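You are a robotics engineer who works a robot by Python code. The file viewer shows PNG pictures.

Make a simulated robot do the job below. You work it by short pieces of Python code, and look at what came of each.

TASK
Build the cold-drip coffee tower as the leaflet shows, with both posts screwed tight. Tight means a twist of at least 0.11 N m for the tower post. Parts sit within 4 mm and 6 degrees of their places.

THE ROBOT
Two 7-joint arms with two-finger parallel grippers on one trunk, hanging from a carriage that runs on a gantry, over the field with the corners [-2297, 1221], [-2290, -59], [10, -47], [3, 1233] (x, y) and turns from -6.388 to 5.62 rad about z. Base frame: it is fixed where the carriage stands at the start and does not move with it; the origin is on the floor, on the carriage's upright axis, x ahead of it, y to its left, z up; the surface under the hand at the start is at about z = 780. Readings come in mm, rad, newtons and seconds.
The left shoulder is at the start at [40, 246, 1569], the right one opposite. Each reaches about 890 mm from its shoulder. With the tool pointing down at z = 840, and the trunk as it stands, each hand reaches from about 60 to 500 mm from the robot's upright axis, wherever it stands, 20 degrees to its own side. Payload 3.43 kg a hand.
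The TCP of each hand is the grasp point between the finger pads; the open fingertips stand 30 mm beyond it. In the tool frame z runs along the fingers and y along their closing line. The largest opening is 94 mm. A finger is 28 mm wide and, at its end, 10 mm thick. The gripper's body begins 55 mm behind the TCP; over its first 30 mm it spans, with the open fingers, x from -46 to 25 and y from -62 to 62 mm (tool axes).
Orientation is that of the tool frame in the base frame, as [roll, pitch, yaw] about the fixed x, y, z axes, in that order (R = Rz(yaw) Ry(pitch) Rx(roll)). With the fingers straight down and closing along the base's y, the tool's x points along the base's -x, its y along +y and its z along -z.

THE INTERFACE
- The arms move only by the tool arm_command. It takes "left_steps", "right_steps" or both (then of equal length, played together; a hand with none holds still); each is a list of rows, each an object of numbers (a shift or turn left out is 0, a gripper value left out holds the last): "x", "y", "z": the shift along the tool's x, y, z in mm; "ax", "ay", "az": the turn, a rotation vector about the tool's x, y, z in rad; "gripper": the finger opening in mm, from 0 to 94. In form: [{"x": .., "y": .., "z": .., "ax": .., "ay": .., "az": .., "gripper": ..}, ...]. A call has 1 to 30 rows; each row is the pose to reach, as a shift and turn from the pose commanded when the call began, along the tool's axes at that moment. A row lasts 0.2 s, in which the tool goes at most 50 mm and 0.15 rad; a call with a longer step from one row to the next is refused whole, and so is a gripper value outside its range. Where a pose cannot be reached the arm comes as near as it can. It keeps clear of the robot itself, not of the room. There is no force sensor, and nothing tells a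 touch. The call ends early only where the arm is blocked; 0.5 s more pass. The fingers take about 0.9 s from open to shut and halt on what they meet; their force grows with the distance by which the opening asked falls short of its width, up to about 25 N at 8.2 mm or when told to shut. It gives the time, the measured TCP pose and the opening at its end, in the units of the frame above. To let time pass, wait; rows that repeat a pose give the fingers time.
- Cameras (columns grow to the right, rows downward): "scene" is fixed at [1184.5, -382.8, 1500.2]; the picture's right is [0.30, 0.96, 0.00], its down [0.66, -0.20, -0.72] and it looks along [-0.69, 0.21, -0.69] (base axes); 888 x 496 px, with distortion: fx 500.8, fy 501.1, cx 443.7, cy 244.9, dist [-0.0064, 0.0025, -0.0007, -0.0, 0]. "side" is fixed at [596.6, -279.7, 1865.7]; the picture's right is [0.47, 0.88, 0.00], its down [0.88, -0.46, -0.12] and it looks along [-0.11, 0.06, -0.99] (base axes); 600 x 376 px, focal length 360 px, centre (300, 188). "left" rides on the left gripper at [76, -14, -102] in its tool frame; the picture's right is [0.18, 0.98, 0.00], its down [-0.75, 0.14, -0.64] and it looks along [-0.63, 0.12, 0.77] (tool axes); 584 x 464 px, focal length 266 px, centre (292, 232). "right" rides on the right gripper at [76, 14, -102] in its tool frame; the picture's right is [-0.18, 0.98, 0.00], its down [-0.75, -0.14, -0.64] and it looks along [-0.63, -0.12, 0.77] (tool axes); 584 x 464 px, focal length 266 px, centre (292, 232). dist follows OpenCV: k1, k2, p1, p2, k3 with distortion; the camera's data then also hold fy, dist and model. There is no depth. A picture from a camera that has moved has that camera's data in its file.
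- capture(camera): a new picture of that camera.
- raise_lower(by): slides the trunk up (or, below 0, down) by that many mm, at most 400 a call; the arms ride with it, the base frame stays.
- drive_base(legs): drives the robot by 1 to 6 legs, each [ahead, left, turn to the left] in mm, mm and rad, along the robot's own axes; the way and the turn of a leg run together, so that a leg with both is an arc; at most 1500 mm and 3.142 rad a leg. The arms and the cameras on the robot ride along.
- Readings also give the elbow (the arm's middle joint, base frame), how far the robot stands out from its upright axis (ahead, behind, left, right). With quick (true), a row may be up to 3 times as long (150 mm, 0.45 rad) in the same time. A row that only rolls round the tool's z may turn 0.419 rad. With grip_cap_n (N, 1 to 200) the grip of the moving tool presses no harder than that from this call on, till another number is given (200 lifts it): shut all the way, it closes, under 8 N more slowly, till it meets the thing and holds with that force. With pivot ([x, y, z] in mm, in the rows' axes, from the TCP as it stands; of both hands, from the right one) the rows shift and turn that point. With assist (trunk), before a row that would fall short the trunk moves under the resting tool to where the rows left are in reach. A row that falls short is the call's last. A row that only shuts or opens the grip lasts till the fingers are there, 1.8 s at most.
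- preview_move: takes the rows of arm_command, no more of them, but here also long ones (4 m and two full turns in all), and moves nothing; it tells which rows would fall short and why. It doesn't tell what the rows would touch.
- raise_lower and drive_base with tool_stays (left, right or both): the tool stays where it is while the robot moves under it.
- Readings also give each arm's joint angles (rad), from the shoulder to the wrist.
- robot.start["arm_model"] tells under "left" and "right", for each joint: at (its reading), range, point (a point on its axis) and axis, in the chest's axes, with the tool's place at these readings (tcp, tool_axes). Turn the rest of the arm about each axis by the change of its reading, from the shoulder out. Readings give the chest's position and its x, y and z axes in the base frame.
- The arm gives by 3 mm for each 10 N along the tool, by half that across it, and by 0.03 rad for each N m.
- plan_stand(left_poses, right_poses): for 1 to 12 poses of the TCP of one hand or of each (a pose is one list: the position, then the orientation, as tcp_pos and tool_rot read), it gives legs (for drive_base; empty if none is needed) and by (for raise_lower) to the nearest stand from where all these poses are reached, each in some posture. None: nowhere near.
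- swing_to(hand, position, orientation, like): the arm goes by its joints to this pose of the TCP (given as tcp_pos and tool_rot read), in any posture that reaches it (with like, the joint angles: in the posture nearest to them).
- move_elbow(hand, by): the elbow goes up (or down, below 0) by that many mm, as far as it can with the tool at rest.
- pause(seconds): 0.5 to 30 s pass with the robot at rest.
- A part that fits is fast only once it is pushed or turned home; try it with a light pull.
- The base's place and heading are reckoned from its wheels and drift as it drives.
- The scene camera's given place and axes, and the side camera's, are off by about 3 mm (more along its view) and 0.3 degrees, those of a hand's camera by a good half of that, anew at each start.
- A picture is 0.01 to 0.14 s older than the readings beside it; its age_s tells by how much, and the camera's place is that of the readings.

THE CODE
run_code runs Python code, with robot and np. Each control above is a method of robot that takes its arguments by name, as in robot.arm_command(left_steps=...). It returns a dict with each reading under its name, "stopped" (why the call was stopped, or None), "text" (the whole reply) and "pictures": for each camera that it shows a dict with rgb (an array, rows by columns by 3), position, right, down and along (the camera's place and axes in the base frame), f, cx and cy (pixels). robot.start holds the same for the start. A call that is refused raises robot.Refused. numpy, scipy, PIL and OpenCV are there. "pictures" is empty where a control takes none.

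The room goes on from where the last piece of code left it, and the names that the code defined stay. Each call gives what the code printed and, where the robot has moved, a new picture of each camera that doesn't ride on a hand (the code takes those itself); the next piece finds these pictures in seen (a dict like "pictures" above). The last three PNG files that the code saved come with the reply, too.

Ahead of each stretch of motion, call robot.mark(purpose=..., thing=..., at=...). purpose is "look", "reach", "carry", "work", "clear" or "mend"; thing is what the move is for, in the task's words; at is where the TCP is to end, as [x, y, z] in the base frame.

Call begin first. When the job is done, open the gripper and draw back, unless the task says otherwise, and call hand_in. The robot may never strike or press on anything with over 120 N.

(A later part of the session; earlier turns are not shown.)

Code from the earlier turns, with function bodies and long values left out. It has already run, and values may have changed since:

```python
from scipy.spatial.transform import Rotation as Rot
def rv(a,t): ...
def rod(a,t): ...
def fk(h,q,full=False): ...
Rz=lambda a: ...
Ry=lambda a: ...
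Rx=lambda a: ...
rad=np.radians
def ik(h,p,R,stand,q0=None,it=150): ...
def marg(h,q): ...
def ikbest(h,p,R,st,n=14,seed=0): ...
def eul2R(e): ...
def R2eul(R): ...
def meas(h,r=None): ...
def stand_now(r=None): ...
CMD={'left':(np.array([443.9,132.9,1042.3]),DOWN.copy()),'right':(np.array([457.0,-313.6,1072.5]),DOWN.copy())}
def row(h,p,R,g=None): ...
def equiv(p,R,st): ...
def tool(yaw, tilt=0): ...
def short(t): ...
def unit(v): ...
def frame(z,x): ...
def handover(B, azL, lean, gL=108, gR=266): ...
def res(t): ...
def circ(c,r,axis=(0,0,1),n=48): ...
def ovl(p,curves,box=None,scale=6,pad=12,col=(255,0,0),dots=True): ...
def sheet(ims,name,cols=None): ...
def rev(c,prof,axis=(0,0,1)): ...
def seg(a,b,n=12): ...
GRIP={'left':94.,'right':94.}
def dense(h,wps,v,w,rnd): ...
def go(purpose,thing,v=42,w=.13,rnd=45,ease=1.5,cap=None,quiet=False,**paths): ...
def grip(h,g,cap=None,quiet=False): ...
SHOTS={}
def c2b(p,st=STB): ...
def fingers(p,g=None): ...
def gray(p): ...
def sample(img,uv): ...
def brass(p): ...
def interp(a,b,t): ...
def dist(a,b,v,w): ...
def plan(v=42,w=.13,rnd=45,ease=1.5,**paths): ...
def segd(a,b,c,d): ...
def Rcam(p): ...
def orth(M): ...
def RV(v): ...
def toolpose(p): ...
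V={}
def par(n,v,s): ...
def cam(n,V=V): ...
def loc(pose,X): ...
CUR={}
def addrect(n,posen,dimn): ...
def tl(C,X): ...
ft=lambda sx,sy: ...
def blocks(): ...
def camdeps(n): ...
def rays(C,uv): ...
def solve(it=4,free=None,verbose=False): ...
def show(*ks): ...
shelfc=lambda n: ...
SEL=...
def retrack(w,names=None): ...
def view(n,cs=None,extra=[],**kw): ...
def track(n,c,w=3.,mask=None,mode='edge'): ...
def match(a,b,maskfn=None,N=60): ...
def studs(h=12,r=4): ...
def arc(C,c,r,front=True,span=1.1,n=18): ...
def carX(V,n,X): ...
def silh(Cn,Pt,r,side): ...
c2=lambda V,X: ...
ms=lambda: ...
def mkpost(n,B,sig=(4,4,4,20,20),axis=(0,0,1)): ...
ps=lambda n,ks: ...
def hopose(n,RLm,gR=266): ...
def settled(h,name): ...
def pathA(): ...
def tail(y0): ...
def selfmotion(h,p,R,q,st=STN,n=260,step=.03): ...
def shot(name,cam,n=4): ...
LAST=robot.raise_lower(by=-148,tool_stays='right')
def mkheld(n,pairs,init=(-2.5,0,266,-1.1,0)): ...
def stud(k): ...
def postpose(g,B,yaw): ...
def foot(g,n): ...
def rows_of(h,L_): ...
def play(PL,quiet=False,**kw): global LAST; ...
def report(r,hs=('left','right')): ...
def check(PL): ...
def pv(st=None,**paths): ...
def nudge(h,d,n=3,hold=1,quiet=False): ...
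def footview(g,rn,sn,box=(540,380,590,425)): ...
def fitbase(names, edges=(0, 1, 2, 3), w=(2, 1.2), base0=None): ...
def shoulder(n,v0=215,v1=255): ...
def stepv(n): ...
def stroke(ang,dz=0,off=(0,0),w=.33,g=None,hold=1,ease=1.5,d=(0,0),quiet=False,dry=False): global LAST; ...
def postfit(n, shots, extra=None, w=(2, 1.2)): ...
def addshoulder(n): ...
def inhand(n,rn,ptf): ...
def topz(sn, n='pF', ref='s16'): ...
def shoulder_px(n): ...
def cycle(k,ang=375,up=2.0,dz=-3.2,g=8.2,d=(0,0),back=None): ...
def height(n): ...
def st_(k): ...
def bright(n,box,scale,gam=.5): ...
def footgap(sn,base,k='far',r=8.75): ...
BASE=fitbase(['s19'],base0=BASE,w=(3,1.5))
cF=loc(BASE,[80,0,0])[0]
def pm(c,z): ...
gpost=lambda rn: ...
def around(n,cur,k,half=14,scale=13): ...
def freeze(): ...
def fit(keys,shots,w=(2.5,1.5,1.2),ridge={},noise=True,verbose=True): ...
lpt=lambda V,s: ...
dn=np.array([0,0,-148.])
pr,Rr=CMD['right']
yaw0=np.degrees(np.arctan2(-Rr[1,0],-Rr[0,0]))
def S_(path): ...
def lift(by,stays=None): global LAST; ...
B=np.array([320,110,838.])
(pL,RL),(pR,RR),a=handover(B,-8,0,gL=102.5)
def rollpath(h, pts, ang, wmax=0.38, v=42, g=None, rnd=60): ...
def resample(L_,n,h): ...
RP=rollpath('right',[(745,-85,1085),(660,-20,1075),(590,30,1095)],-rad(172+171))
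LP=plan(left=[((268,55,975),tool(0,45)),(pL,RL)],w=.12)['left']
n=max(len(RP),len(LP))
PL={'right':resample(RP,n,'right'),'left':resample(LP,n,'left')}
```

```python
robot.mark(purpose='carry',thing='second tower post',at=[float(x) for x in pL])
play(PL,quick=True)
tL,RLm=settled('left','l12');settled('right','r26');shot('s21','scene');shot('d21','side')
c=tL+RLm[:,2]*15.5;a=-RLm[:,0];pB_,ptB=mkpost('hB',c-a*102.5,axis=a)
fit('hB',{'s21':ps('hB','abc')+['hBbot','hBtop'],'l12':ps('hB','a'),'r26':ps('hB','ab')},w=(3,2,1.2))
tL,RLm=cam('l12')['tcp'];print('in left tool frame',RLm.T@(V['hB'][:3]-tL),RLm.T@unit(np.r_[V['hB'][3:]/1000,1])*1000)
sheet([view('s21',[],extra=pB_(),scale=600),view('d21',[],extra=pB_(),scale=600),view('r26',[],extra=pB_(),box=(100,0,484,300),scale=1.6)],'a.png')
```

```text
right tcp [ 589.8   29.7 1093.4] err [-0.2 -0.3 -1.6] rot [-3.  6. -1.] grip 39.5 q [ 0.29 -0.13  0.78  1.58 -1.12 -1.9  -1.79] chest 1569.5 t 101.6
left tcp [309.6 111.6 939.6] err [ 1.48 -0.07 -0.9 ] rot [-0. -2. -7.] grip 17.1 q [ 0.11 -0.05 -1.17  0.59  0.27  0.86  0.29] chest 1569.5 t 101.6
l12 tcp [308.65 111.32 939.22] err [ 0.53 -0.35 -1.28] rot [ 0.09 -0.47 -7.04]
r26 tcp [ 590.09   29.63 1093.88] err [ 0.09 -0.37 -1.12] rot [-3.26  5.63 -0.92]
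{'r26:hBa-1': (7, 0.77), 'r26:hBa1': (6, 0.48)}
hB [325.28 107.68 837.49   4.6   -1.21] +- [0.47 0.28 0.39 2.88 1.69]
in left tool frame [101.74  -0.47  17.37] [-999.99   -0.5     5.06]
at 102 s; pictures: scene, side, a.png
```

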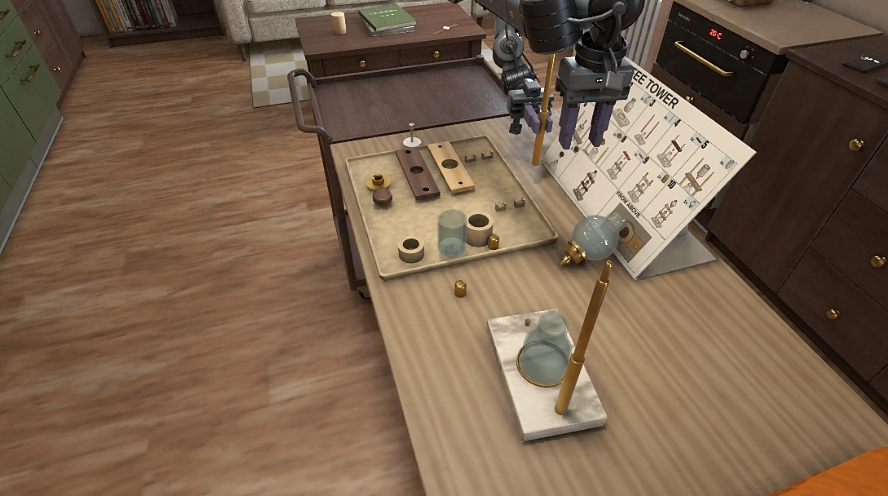

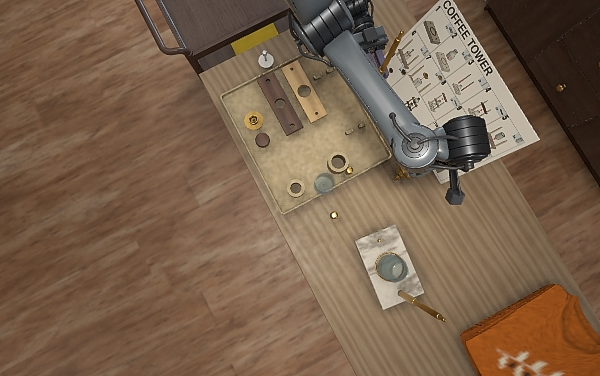

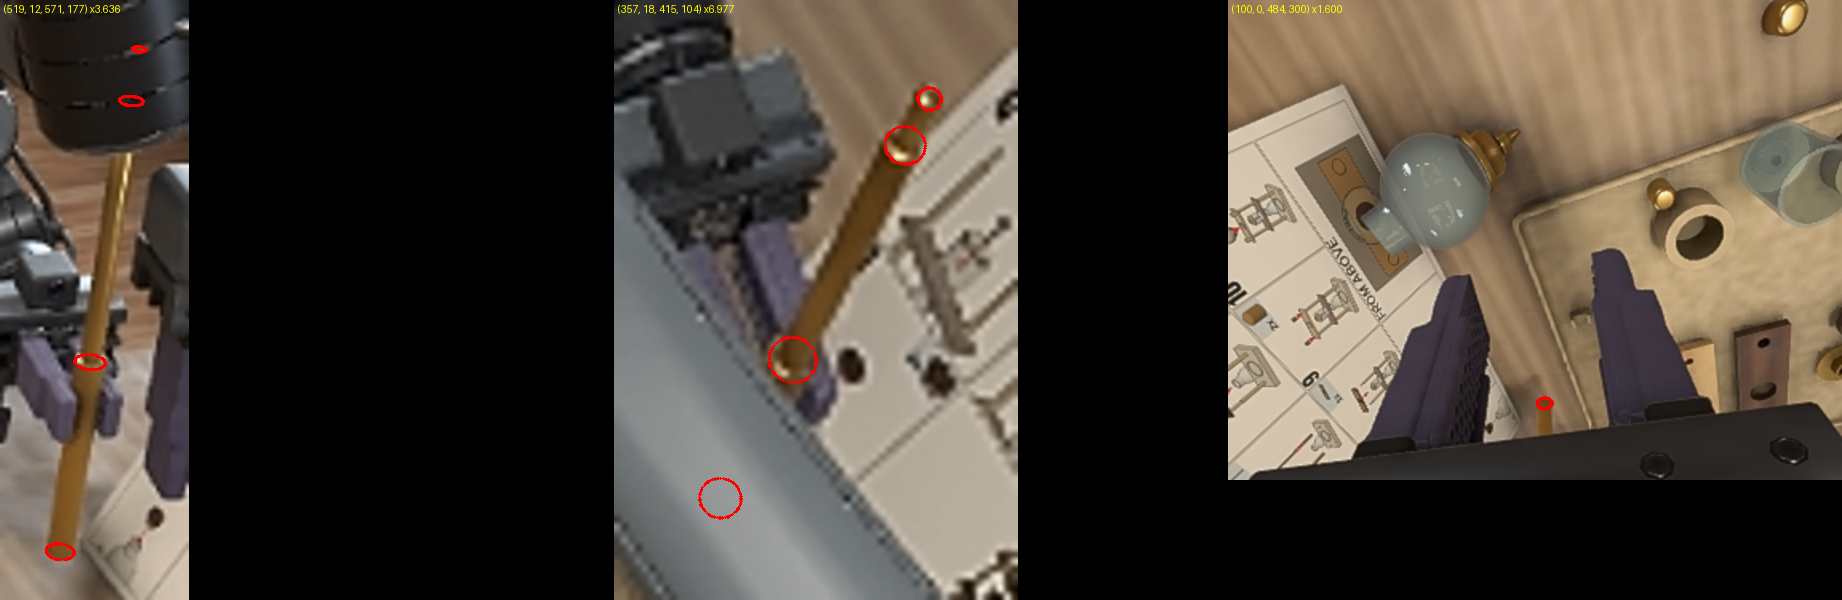

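```python
CUR['hBb2-1']=(lambda V,C:silh(C,ptB(V,np.linspace(142,220,10)),6.25,-1),['hB']);CUR['hBb21']=(lambda V,C:silh(C,ptB(V,np.linspace(142,220,10)),6.25,1),['hB'])
HB={'s21':ps('hB',['a','b2'])+['hBbot'],'d21':ps('hB','bc')+['hBtop'],'l12':ps('hB','a')}
fit('hB',HB,w=(2,1.2));print(LAST['right_elbow'])
a=unit(np.r_[V['hB'][3:]/1000,1]);pR=V['hB'][:3]+a*265.5;RR=frame(-a,RLm[:,2]);print(pR,R2eul(RR))
pre=(pR+RR[:,0]*45+[0,0,12],RR)
path=[(pR+RR[:,0]*130+[0,-8,12],RR),pre]
Ro=[(pR,RR),(pR+RR[:,0]*80+[0,0,10],RR),((600,10,1120),tool(165)),((725,-87,1100),tool(165))]
print(res(pv(None,right=path+Ro)),res(pv(None,right=path+Ro+[((845,-30,1120),tool(160))])),res(pv(None,right=path+Ro+[((725,-87,1076),tool(y)) for y in(165,90,0,-90,-170)])))
```

```text
{'s21:hBb2-1': (9, 0.41), 'd21:hBc-1': (6, 0.59), 'd21:hBc1': (6, 0.42), 'd21:hBtop': (4, 0.44)}
hB [324.79 107.87 837.11   8.48  -2.87] +- [0.52 0.29 0.49 1.82 1.35]
[283.4, -67.4, 1249.0]
[ 327.04  107.11 1102.6 ] [-3.14  0.01 -0.15]
ok ok ok
at 102 s; pictures: scene, side
```

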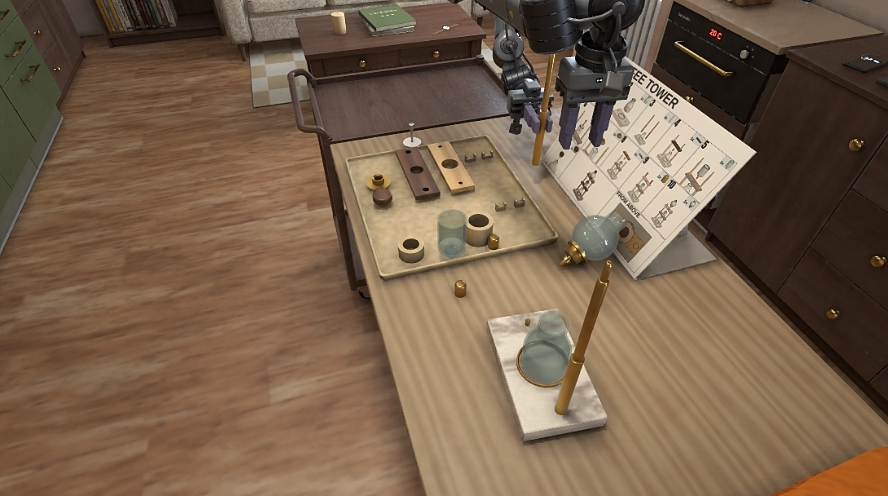

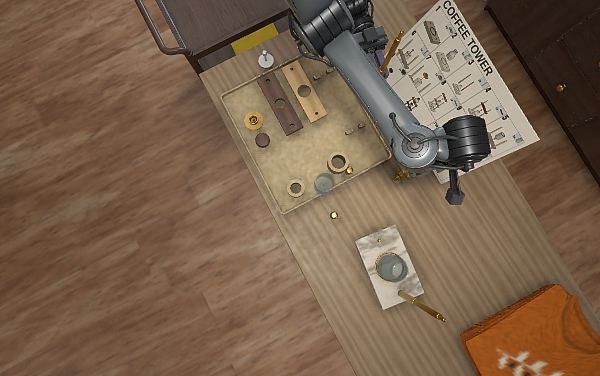

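```python
go('reach','second tower post',right=[path[0],pre],rnd=50)
settled('right','r27');HB['r27']=ps('hB','ab')
par('postd',[135,284.5,311.5,8.75,6.25,3.6],.01)
fit('hB',HB,w=(2,1.2))
view('r27',ps('hB','b'),extra=pB_(),box=(200,80,400,290),scale=3.3).save('a.png')
```

```text
right tcp [ 371.8  101.9 1114.1] err [ 0.24  1.37 -0.1 ] rot [-4.  1. -3.] grip 39.5 q [-0.21 -0.02 -0.14  2.07 -0.13 -1.87 -1.88] chest 1569.5 t 104.5
r27 tcp [ 372.37  102.08 1114.25] err [0.82 1.55 0.05] rot [-4.16  1.35 -3.77]
{'s21:hBb2-1': (10, 0.42), 'd21:hBc1': (6, 0.52), 'd21:hBtop': (6, 0.44), 'l12:hBa1': (9, 0.41), 'r27:hBa-1': (12, 0.42), 'r27:hBa1': (12, 0.48), 'r27:hBb-1': (17, 0.52), 'r27:hBb1': (15, 0.5)}
hB [323.83 108.26 836.21  13.05  -4.76] +- [0.48 0.26 0.45 1.64 0.91]
at 104 s; pictures: scene, side, a.png
```

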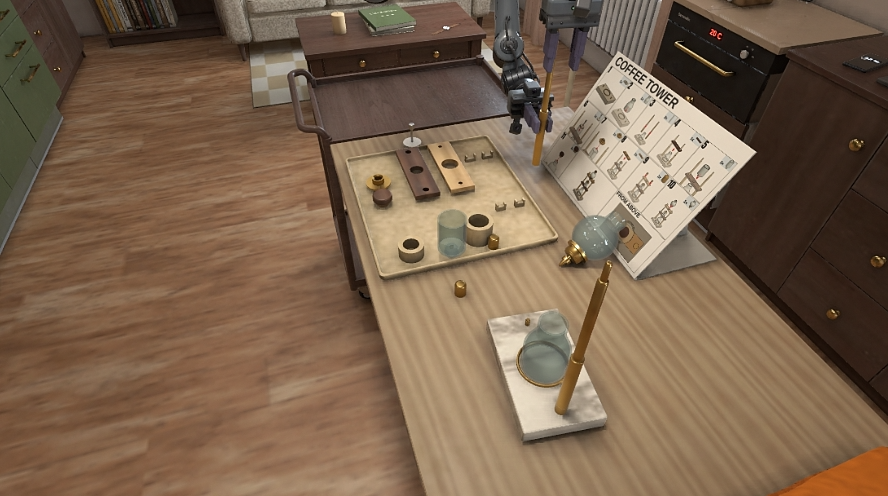

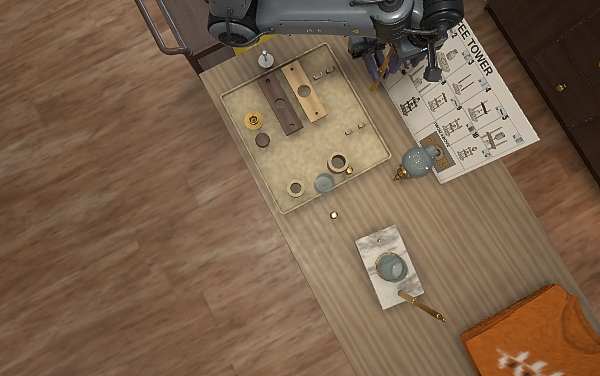

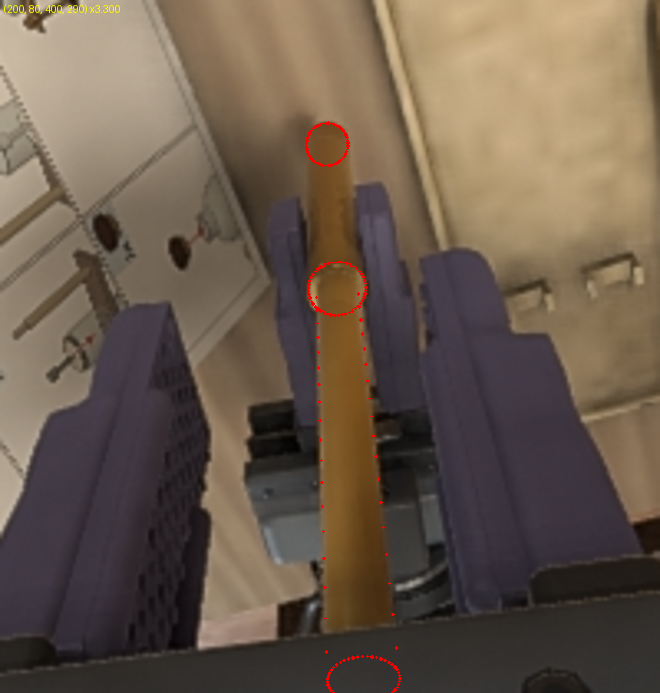

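```python
a=unit([.012,-.0042,1]);pR=ptB(V,[265.5])[0];RR=frame(-a,RLm[:,2])
t,R=cam('r27')['tcp'];e=t-CMD['right'][0];E=Rot.from_matrix(R@CMD['right'][1].T).as_rotvec();print(e,E*1000)
go('reach','second tower post',v=25,right=[(pR-.7*e,RV(-.7*E)@RR)])
settled('right','r28');addshoulder('hB')
CUR['hBsh']=(lambda V,C:arc(C,ptB(V,[283.])[0],3.7,span=1.,n=9),['hB'])
HB['r28']=ps('hB','b')+['hBbot','hBsh'];HB['r27']=ps('hB','b')+['hBbot']
fit('hB',HB,w=(2,1.2))
t,R=cam('r28')['tcp'];print('post in right tool frame: at tcp',R.T@(ptB(V,[265.5])[0]-t),'bottom',R.T@(V['hB'][:3]-t))
view('r28',ps('hB','b')+['hBsh'],extra=pB_()[:2],box=(220,70,370,290),scale=3.3).save('a.png')
```

```text
[0.61 1.28 0.05] [-4.11  1.24 -3.72]
right tcp [ 326.7  109.2 1100.6] err [-0.17  3.1  -1.05] rot [-10.   0.  -6.] grip 39.5 q [-0.26  0.03 -0.27  2.07 -0.14 -1.82 -1.74] chest 1569.5 t 105.7
r28 tcp [ 327.55  108.95 1100.37] err [ 0.68  2.86 -1.28] rot [-9.19  0.91 -5.47]
{'d21:hBc1': (6, 0.65), 'r27:hBb-1': (17, 0.41), 'r27:hBb1': (15, 0.5), 'r28:hBb1': (16, 0.43), 'r28:hBsh': (4, 0.45)}
hB [324.11 108.13 836.59  12.9   -4.31] +- [0.25 0.19 0.34 0.94 0.74]
post in right tool frame: at tcp [ 0.65  1.77 -1.57] bottom [  0.08   0.13 263.93]
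at 106 s; pictures: scene, side, a.png
```

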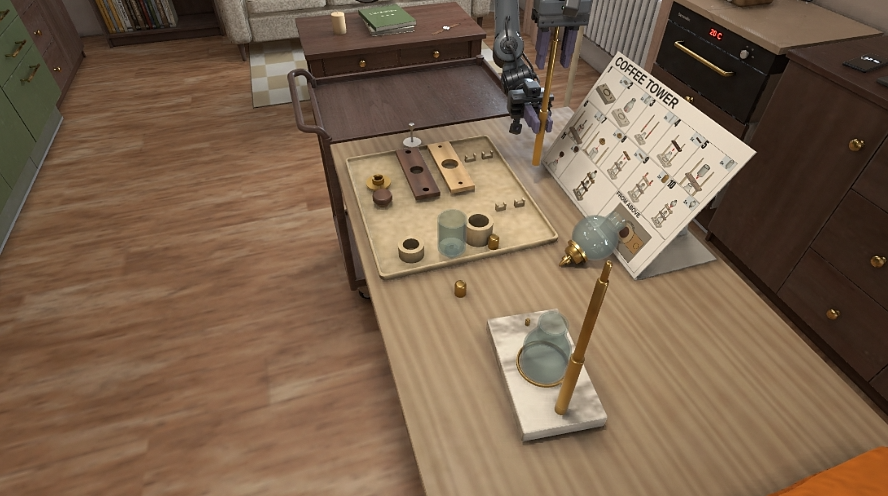

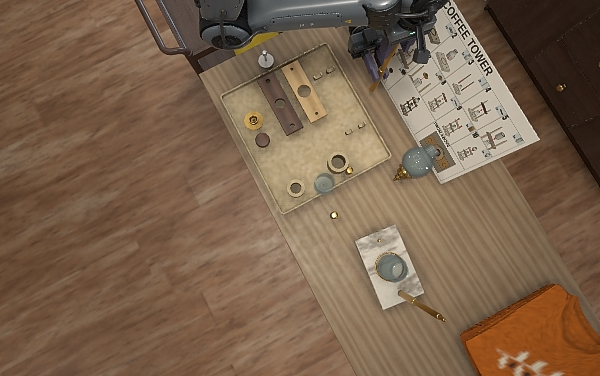

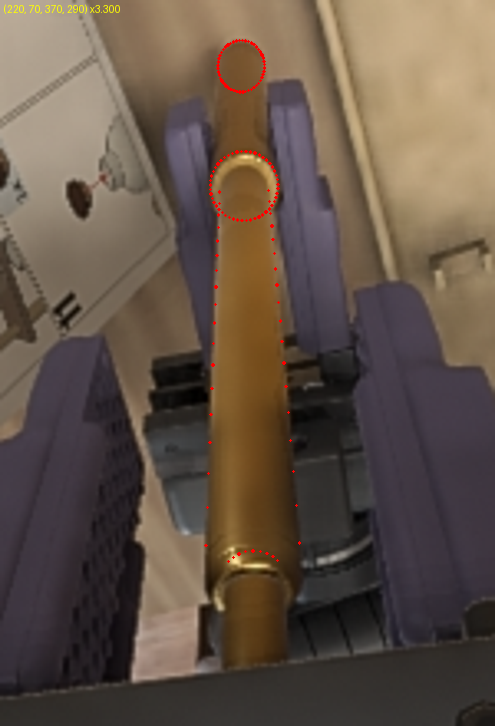

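```python
robot.mark(purpose='reach',thing='second tower post',at=[float(x) for x in CMD['right'][0]])
grip('right',0,quiet=True);print(LAST['right_gripper_width'])
robot.mark(purpose='clear',thing='second tower post',at=[float(x) for x in CMD['left'][0]])
grip('left',40,quiet=True);settled('right','r29');print(shoulder_px('r28'),shoulder_px('r29'))
V['base']=BASE.copy();Bn=stud('near');print(Bn)
par('gB',[0,0,264,0,0],1);pr,Rr=CMD['right'];pl,Rl=CMD['left']
p1,R1=postpose('gB',Bn+[0,0,20],168)
PL=plan(rnd=60,right=[(pr+[80,-12,12],Rr),((560,0,1125),tool(170)),(p1+[-20,8,22],R1),(p1,R1)],left=[(pl+[-50,15,10],Rl),((190,200,1010),tool(15,50)),((130,260,1060),tool(45))])
print(check(PL));print([tuple((p+R[:,2]*264).round().astype(int)) for p,R,g in PL['right']][::2])
```

```text
12.6
r29 tcp [ 328.29  109.91 1100.98] err [ 1.43  3.82 -0.67] rot [ 0.88 -3.5  -6.88]
242.31 241.36
[725.65 -88.17 808.73]
(17, 'every row is in reach')
[(np.int64(333), np.int64(107), np.int64(839)), (np.int64(390), np.int64(96), np.int64(847)), (np.int64(443), np.int64(71), np.int64(852)), (np.int64(494), np.int64(41), np.int64(856)), (np.int64(544), np.int64(10), np.int64(859)), (np.int64(595), np.int64(-19), np.int64(858)), (np.int64(646), np.int64(-47), np.int64(855)), (np.int64(697), np.int64(-75), np.int64(849)), (np.int64(726), np.int64(-88), np.int64(829))]
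at 107 s; pictures: scene, side
```

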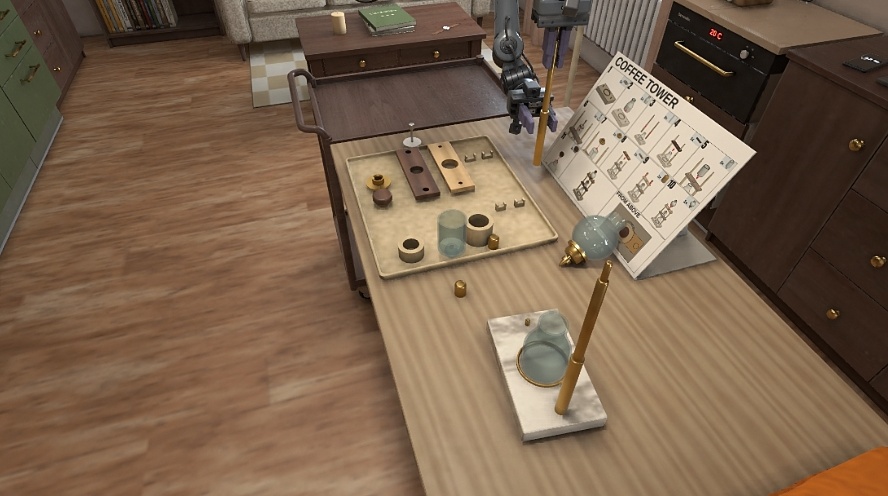

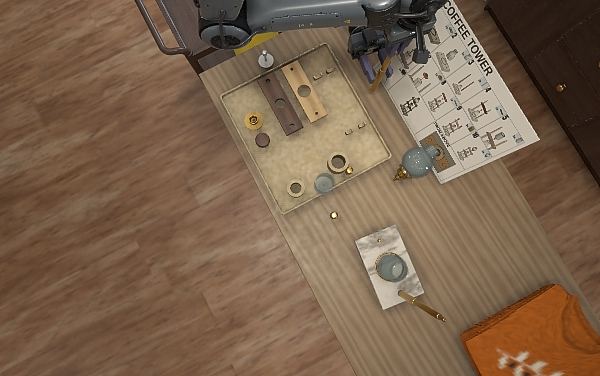

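```python
robot.mark(purpose='carry',thing='second tower post',at=[float(x) for x in p1]);play(PL)
settled('right','r30');shot('s22','scene');shot('d22','side')
mkheld('gB',[('r30','r30'),('s22','r30'),('r29','r29')],init=(0,0,264,0,0))
par('base',BASE,[.4,.4,.3,2])
fit(['gB','base'],{'r30':SEL['r30']+['basee0','basee2','basee3'],'s22':SEL['s22']+['basee0','basee1','basee2'],'r29':['gBr29bot']},w=(2,1.2))
Bn=stud('near');print('foot-stud',foot('gB','r30')-Bn)
def footview(g,rn,sn,box):
    sheet([ovl(cam(rn),studs()+[circ(foot(g,rn),8.8,n=24)],box=(262,50,332,130),scale=7),ovl(cam(sn),studs()+[circ(foot(g,rn),8.8,n=24)],box=box,scale=14)],'a.png')
footview('gB','r30','s22',(510,296,550,336))
```

```text
right tcp [ 724.9  -87.1 1092.4] err [-0.75  1.07 -0.33] rot [-1.  3. -2.] grip 12.6 q [ 0.3   0.23  0.7   1.33 -0.21 -1.71 -2.61] chest 1567.7 t 111.4
left tcp [ 130.8  260.  1058.2] err [ 0.8  0.  -1.8] rot [-2. -3. -1.] grip 40.6 q [-0.25  0.11 -0.45  1.97 -0.07 -1.7   0.45] chest 1567.7 t 111.4
r30 tcp [ 725.75  -87.26 1092.54] err [ 0.1   0.9  -0.19] rot [-0.82  2.84 -1.36]
{'r30:basee0': (7, 0.44), 's22:gBs22a1': (12, 0.45)}
gB [  0.12   0.31 264.59  -0.49   0.3 ] +- [0.18 0.11 0.63 0.74 0.18]
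base [ 805.31  -96.62  808.73 -107.69] +- [0.18 0.14 0.26 1.37]
foot-stud [-1.21 -0.73 19.13]
at 111 s; pictures: scene, side, a.png
```

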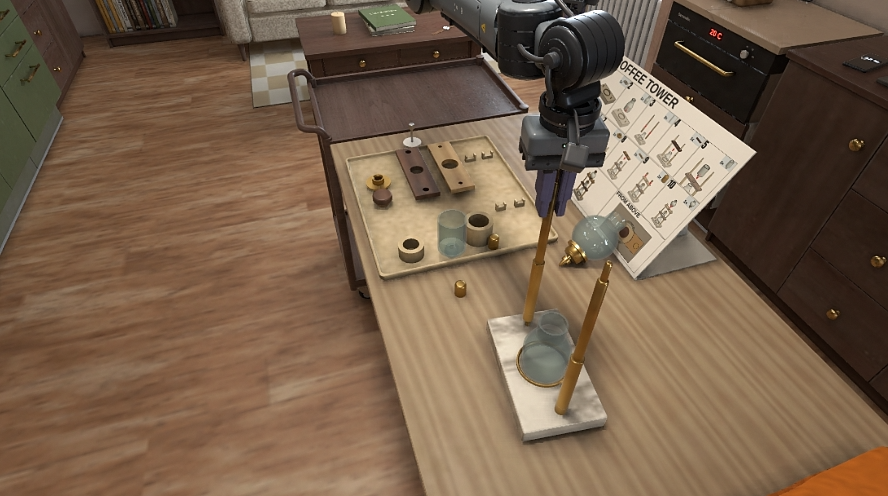

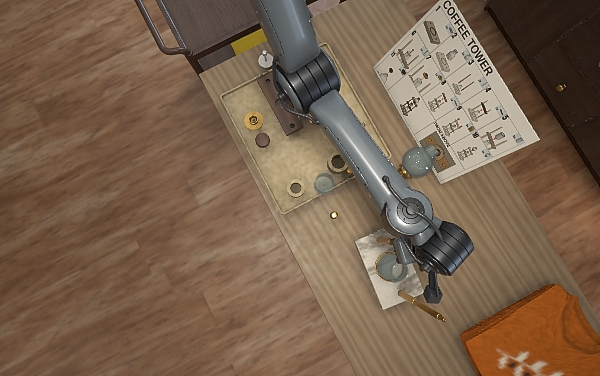

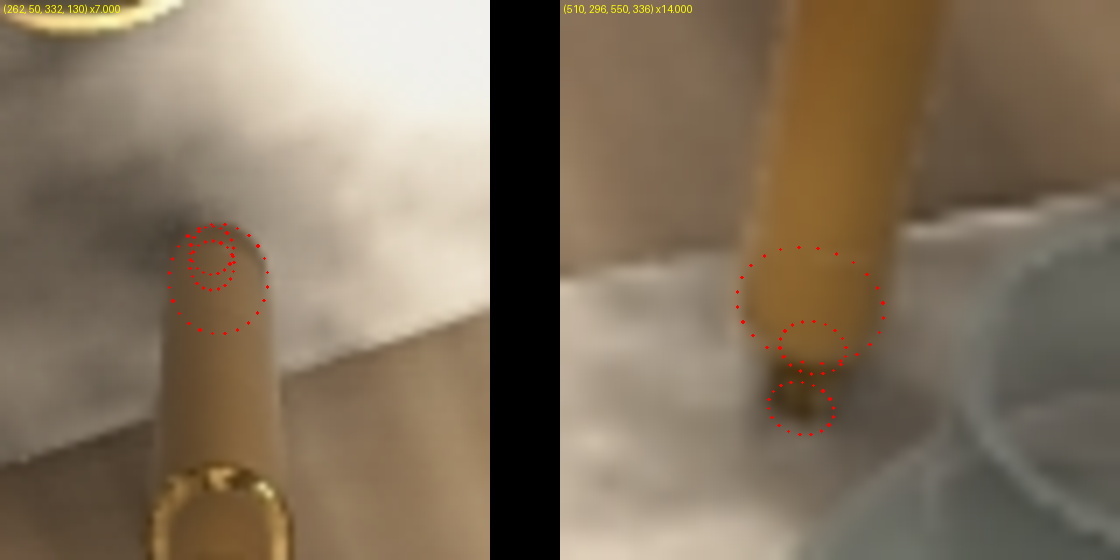

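```python
robot.mark(purpose='carry',thing='second tower post',at=[float(x) for x in CMD['right'][0]+[.8,.6,-14]])
p0,R0_=CMD['right']
play({'right':[(p0+d,R0_,0.) for d in([.8,.6,-3],[.8,.6,-6.5],[.8,.6,-9.5],[.8,.6,-12],[.8,.6,-14],[.8,.6,-14])]})
settled('right','r31');shot('s23','scene');print('foot-stud',foot('gB','r31')-Bn,shoulder_px('r30'),shoulder_px('r31'))
footview('gB','r31','s23',(510,296,550,336))
for a in(330,360,380):print(a,res(stroke(rad(a),dry=True)))
```

```text
right tcp [ 726.5  -87.5 1079.8] err [0.05 0.07 1.07] rot [-1.  3. -2.] grip 12.6 q [ 0.3   0.23  0.7   1.29 -0.21 -1.68 -2.6 ] chest 1567.7 t 112.9
r31 tcp [ 726.77  -87.49 1079.62] err [0.31 0.08 0.89] rot [-0.74  3.74 -1.85]
foot-stud [0.06 0.02 6.3 ] 241.19 241.17
330 ok
360 ok
380 ok
at 113 s; pictures: scene, side, a.png
```

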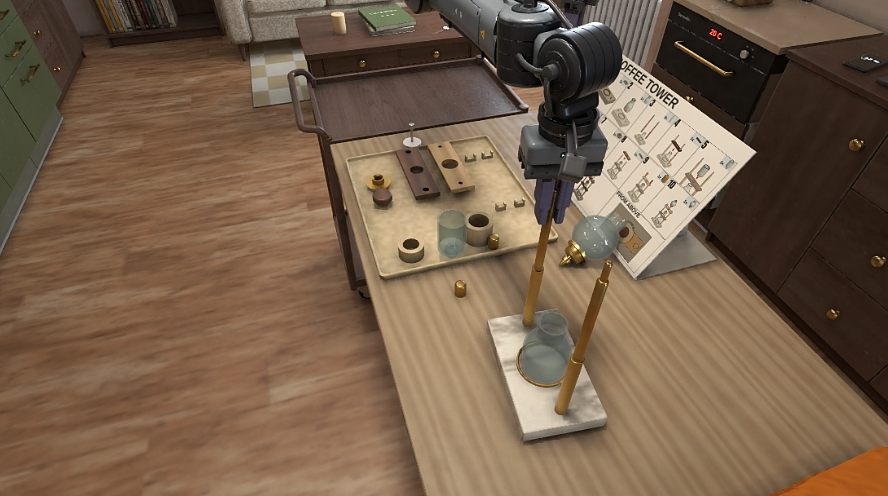

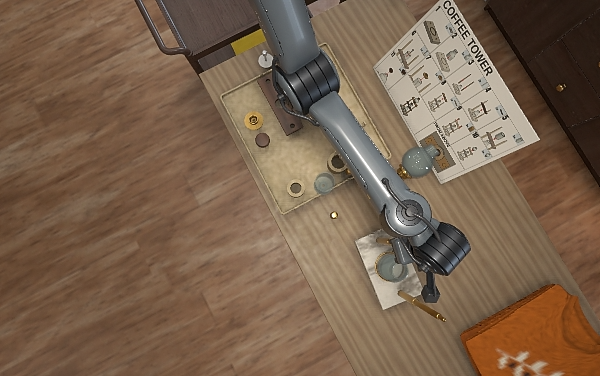

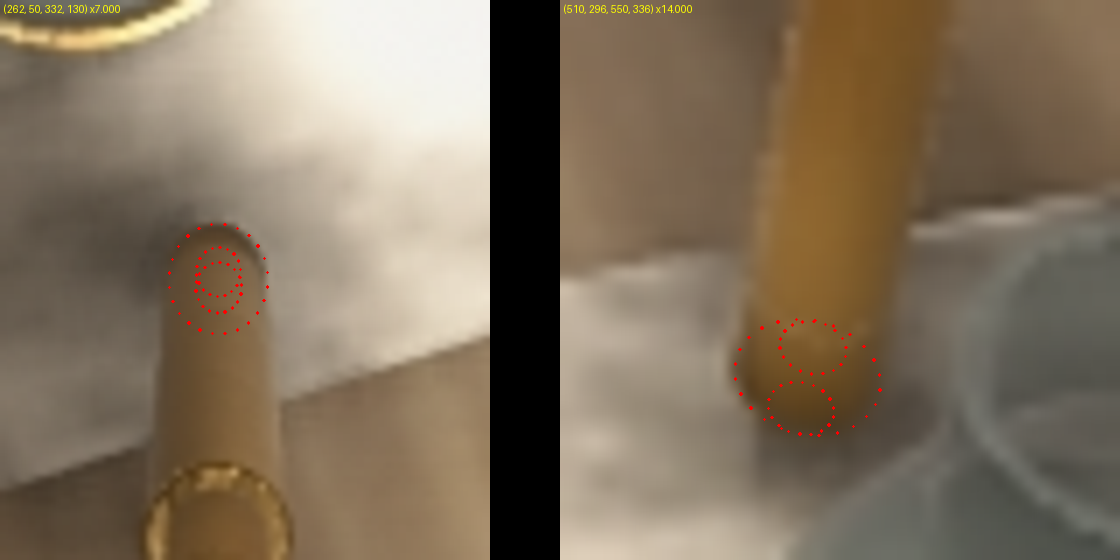

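```python
def stroke(ang,dz=0,off=(0,0),w=.33,hold=1,ease=1.5,d=(0,0),quiet=False,dry=False,pre=0):
    global LAST
    p0,R0_=CMD['right'];o=np.r_[off,0.];n=int(np.ceil(abs(ang)/w+ease));k=np.arange(n)+.5
    sp=np.minimum(1,np.minimum(k,n-k)/ease);u=list(np.cumsum(sp)/sp.sum())+[1]*hold;rows=[]
    for x in u:
        s=o-Rz(ang*x)@o+R0_.T@(np.r_[d,dz]*x+[0,0,pre])
        rows.append(dict(x=float(s[0]),y=float(s[1]),z=float(s[2]),az=float(ang*x)))
    t=robot.preview_move(right_steps=rows)['text']
    if dry:return t
    if not t.startswith('every'):raise RuntimeError(t)
    LAST=robot.arm_command(right_steps=rows);CMD['right']=(p0+R0_@s,R0_@Rz(ang))
    if LAST['stopped'] or 'short' in LAST['text']:print('!!',LAST['text']);raise RuntimeError
    if not quiet:report(LAST,['right'])
robot.mark(purpose='work',thing='second tower post',at=[float(x) for x in CMD['right'][0]])
stroke(rad(355),dz=-1.3,pre=-1.8,w=.36)
settled('right','r32');shot('s24','scene');print('foot-stud',foot('gB','r32')-Bn,shoulder_px('r32'),fitbase(['s24'],base0=BASE,edges=(0,1,2)))
print(footgap('s23',BASE,'near'),footgap('s24',BASE,'near'))
```

```text
right tcp [ 726.3  -88.  1077.8] err [-0.15 -0.43  2.17] rot [-1.  0. -2.] grip 12.6 q [ 0.46  0.28  0.45  1.04  1.26 -1.61  2.33] chest 1568.1 t 117.1
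r32 tcp [ 726.67  -87.49 1078.  ] err [0.22 0.08 2.37] rot [ 0.11 -0.09 -2.87]
foot-stud [1.   0.25 4.68] 240.91 [ 805.02  -96.75  808.73 -107.89]
(array([7.2, 7.8, 8. , 7.6, 7.4]), np.float64(7.6)) (array([6.2, 5.8, 6.4, 6.4, 6.2]), np.float64(6.2))
at 117 s; pictures: scene, side
```

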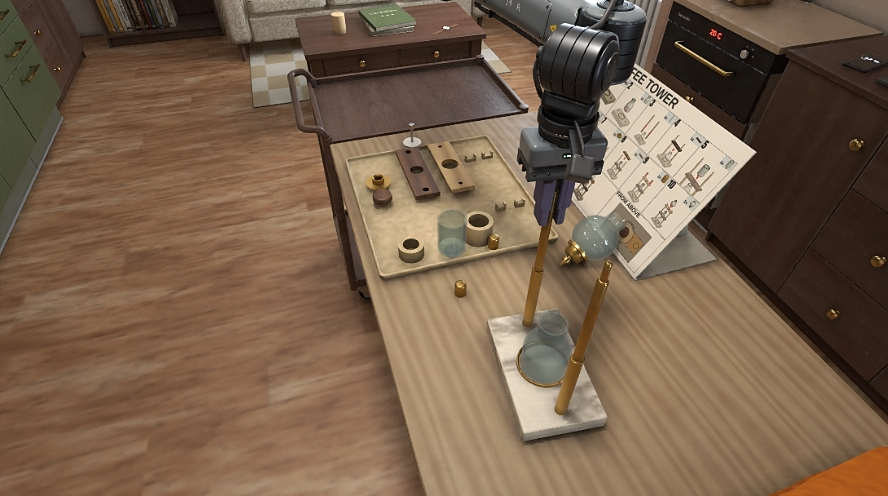

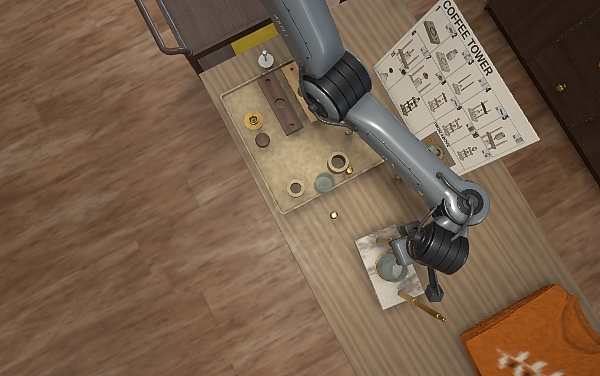

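```python
def cycle(k,ang=375,up=2.0,dz=-3.2,g=8.2,d=(0,0),back=None,thing='second tower post'):
    robot.mark(purpose='work',thing=thing,at=[float(x) for x in CMD['right'][0]])
    grip('right',26,quiet=True);stroke(-rad(back or ang),w=.41,dz=up,d=d,hold=0,quiet=True);q0=LAST['right_joint angles'];grip('right',g,quiet=True)
    a=shot(k+'a','right',2);ta=toolpose(a)[0];za=ta-CMD['right'][0]
    stroke(rad(ang),dz=dz,w=.38,quiet=True)
    b=shot(k+'b','right',2);tb=toolpose(b)[0];zb=tb-CMD['right'][0];shot(k+'s','scene',2);bb=fitbase([k+'s'],base0=BASE,edges=(0,1,2))
    print(k,'tcp',ta,'->',tb,'err',za,zb,'shoulder',shoulder_px(k+'a'),shoulder_px(k+'b'),'base',bb,'gap',footgap(k+'s',bb,'near')[1],'q',np.array(q0)[4:],np.array(LAST['right_joint angles'])[4:])
print([(a,res(stroke(-rad(a),dry=True,w=.41))) for a in(355,370,385)],res(stroke(rad(28),dry=True)))
stroke(rad(28),w=.25,hold=0,quiet=True)
cycle('n2',ang=392,back=392,up=3.0,dz=-2.4)
cycle('n3',ang=392,up=1.3,dz=-2.4)
```

```text
[(355, 'ok'), (370, 'ok'), (385, 'ok')] ok
n2 tcp [ 726.52  -87.33 1078.55] -> [ 725.75  -87.41 1076.65] err [ 0.07  0.24 -0.08] [-0.7   0.16  0.42] shoulder 240.97 240.69 base [ 804.98  -96.77  808.73 -108.11] gap 5.2 q [-1.26 -1.61 -1.82] [ 1.36 -1.54  2.69]
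n3a unsettled reading [ 1.03 -2.5  -0.14]
n3 tcp [ 726.83  -89.4  1075.46] -> [ 726.51  -88.05 1075.33] err [ 0.37 -1.83 -2.07] [ 0.06 -0.49  0.2 ] shoulder 241.58 241.38 base [ 804.96  -96.76  808.73 -107.94] gap 3.36 q [-1.25 -1.6  -1.83] [ 1.36 -1.53  2.69]
at 139 s; pictures: scene, side
```

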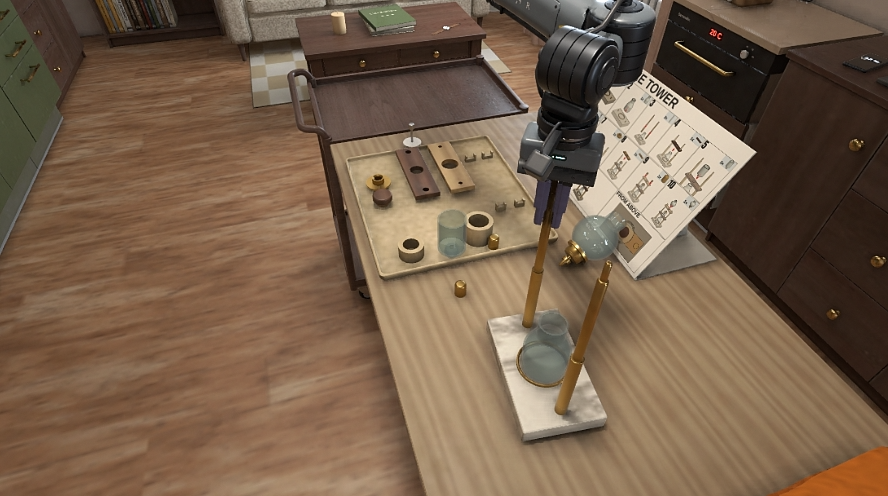

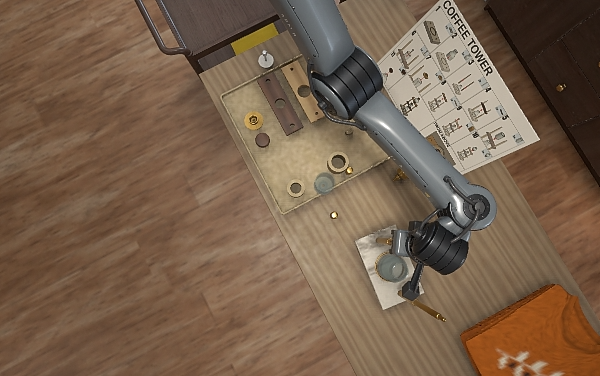

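```python
cycle('n4',ang=375,back=445,up=1.3,dz=-2.4)
sheet([bright(n,(274,220,310,262),7) for n in('n3b','n4a','n4b')]+[bright(n,(274,72,310,114),7,1) for n in('n3b','n4a','n4b')],'a.png',6)
```

```text
Traceback (most recent call last):
  File "code76", line 2, in <module>
    cycle('n4',ang=375,back=445,up=1.3,dz=-2.4)
    ~~~~~^^^^^^^^^^^^^^^^^^^^^^^^^^^^^^^^^^^^^^
  File "code75", line 4, in cycle
    grip('right',26,quiet=True);stroke(-rad(back or ang),w=.41,dz=up,d=d,hold=0,quiet=True);q0=LAST['right_joint angles'];grip('right',g,quiet=True)
                                ~~~~~~^^^^^^^^^^^^^^^^^^^^^^^^^^^^^^^^^^^^^^^^^^^^^^^^^^^^^
  File "code74", line 9, in stroke
    t=robot.preview_move(right_steps=rows)['text']
      ~~~~~~~~~~~~~~~~~~^^^^^^^^^^^^^^^^^^
Refused: -7.240158210603596 is not a number from -6.98132 to 6.98132
at 140 s; pictures: scene, side
```

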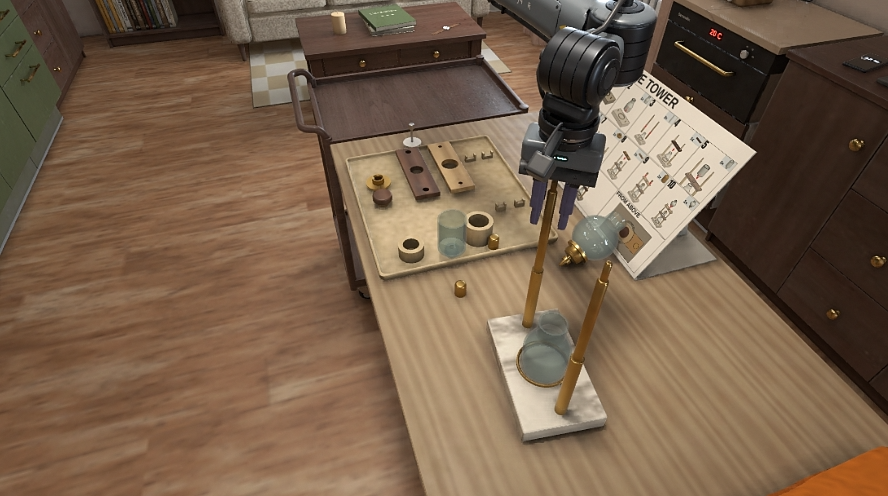

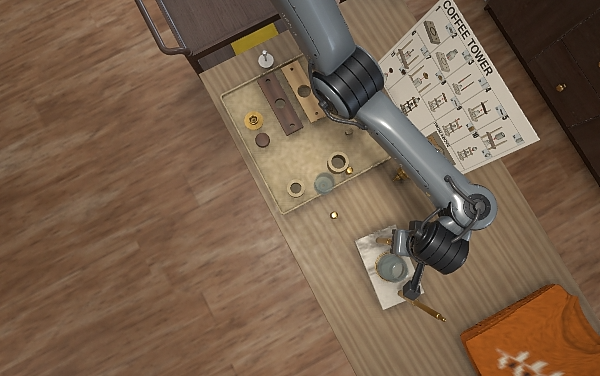

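```python
robot.mark(purpose='work',thing='second tower post',at=[float(x) for x in CMD['right'][0]])
stroke(-rad(396),w=.41,dz=1.3,hold=0,quiet=True);stroke(-rad(42),w=.41,hold=0,ease=1.)
grip('right',8.2,quiet=True);shot('n4a','right',2)
stroke(rad(372),dz=-2.4,w=.38)
shot('n4b','right',2);shot('n4s','scene',2);bb=fitbase(['n4s'],base0=BASE,edges=(0,1,2));print(bb,footgap('n4s',bb,'near'),[(shoulder_px(n),toolpose(SHOTS[n])[0]) for n in('n4a','n4b')])
sheet([bright(n,(274,220,310,262),7) for n in('n3b','n4a','n4b')]+[bright(n,(274,72,310,114),7,1) for n in('n3b','n4a','n4b')],'a.png',6)
```

```text
right tcp [ 726.3  -86.3 1074.6] err [-0.15  1.27 -1.83] rot [-6.  1. -0.] grip 26.8 q [ 0.39  0.4   0.75  1.02 -1.29 -1.58 -2.58] chest 1568.4 t 145.1
n4a unsettled reading [ 2.25 -1.18  1.16]
right tcp [ 727.   -86.6 1073.3] err [ 0.55  0.97 -0.73] rot [-1.  2. -3.] grip 12.7 q [ 0.47  0.27  0.47  1.03  1.24 -1.57  1.68] chest 1569.0 t 150.1
[ 804.88  -96.59  808.73 -112.31] (array([2.8, 4.6, 3.6, 3.2, 3.4]), np.float64(3.52)) [(np.float64(243.46), array([ 729.05,  -87.08, 1075.66])), (np.float64(244.15), array([ 727.43,  -86.78, 1072.87]))]
at 150 s; pictures: scene, side, a.png
```

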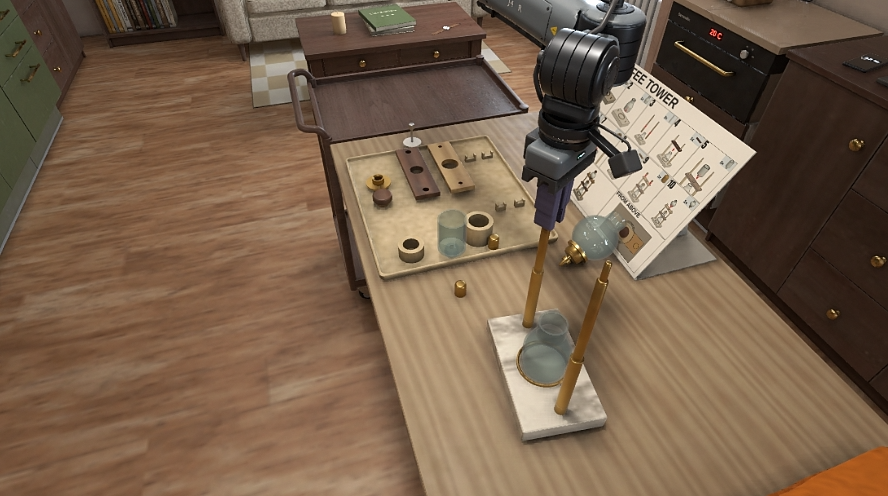

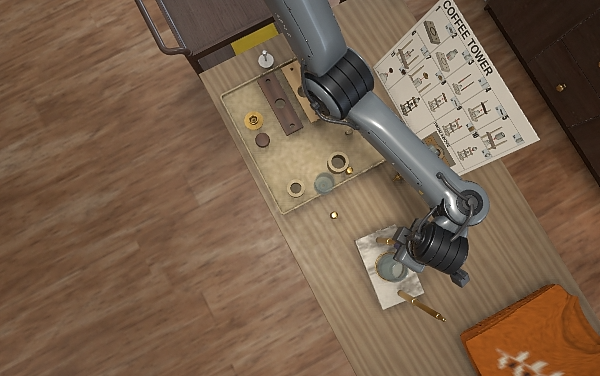

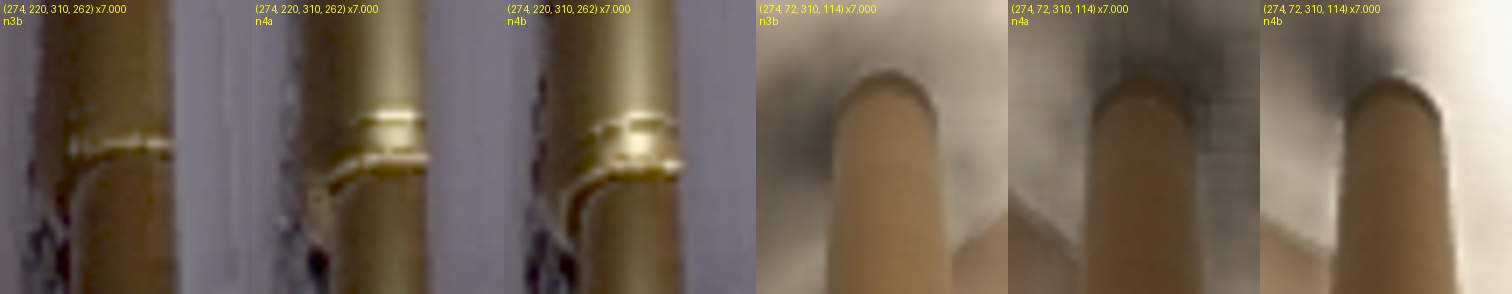

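```python
robot.mark(purpose='work',thing='second tower post',at=[float(x) for x in CMD['right'][0]])
grip('right',0,quiet=True);BASE=bb
def st_(k):
    p=shot(k,'right',2);shot(k+'s','scene',2);t=toolpose(p)[0];b=fitbase([k+'s'],base0=BASE,w=(4,2,1.2),edges=(0,1,2))
    print(k,'tcp',t,'err',t-CMD['right'][0],'shoulder',shoulder_px(k),'base',b,'gap',footgap(k+'s',b,'near')[1],'q7',LAST['right_joint angles'][6]);return b
st_('n5');stroke(rad(25),dz=-1,w=.17,quiet=True);b=st_('n6')
if abs(b[3]-BASE[3])<15: stroke(rad(42),dz=-.5,w=.2,quiet=True);b=st_('n7')
ns=[n for n in('n5','n6','n7') if n in SHOTS]
sheet([bright(n,(274,220,310,262),7) for n in ns]+[bright(n,(274,72,310,114),7,1) for n in ns],'a.png',6)
```

```text
n5 tcp [ 727.21  -86.77 1072.88] err [ 0.76  0.8  -1.15] shoulder 244.32 base [ 804.83  -96.54  808.73 -112.79] gap 3.24 q7 1.681
n6 tcp [ 726.41  -87.1  1074.1 ] err [-0.04  0.47  1.07] shoulder 243.58 base [ 804.87  -96.57  808.73 -112.28] gap 3.04 q7 2.107
n7 tcp [ 727.76  -88.94 1073.38] err [ 1.31 -1.38  0.85] shoulder 245.27 base [ 804.89  -96.56  808.73 -112.08] gap 3.16 q7 2.704
at 153 s; pictures: scene, side, a.png
```

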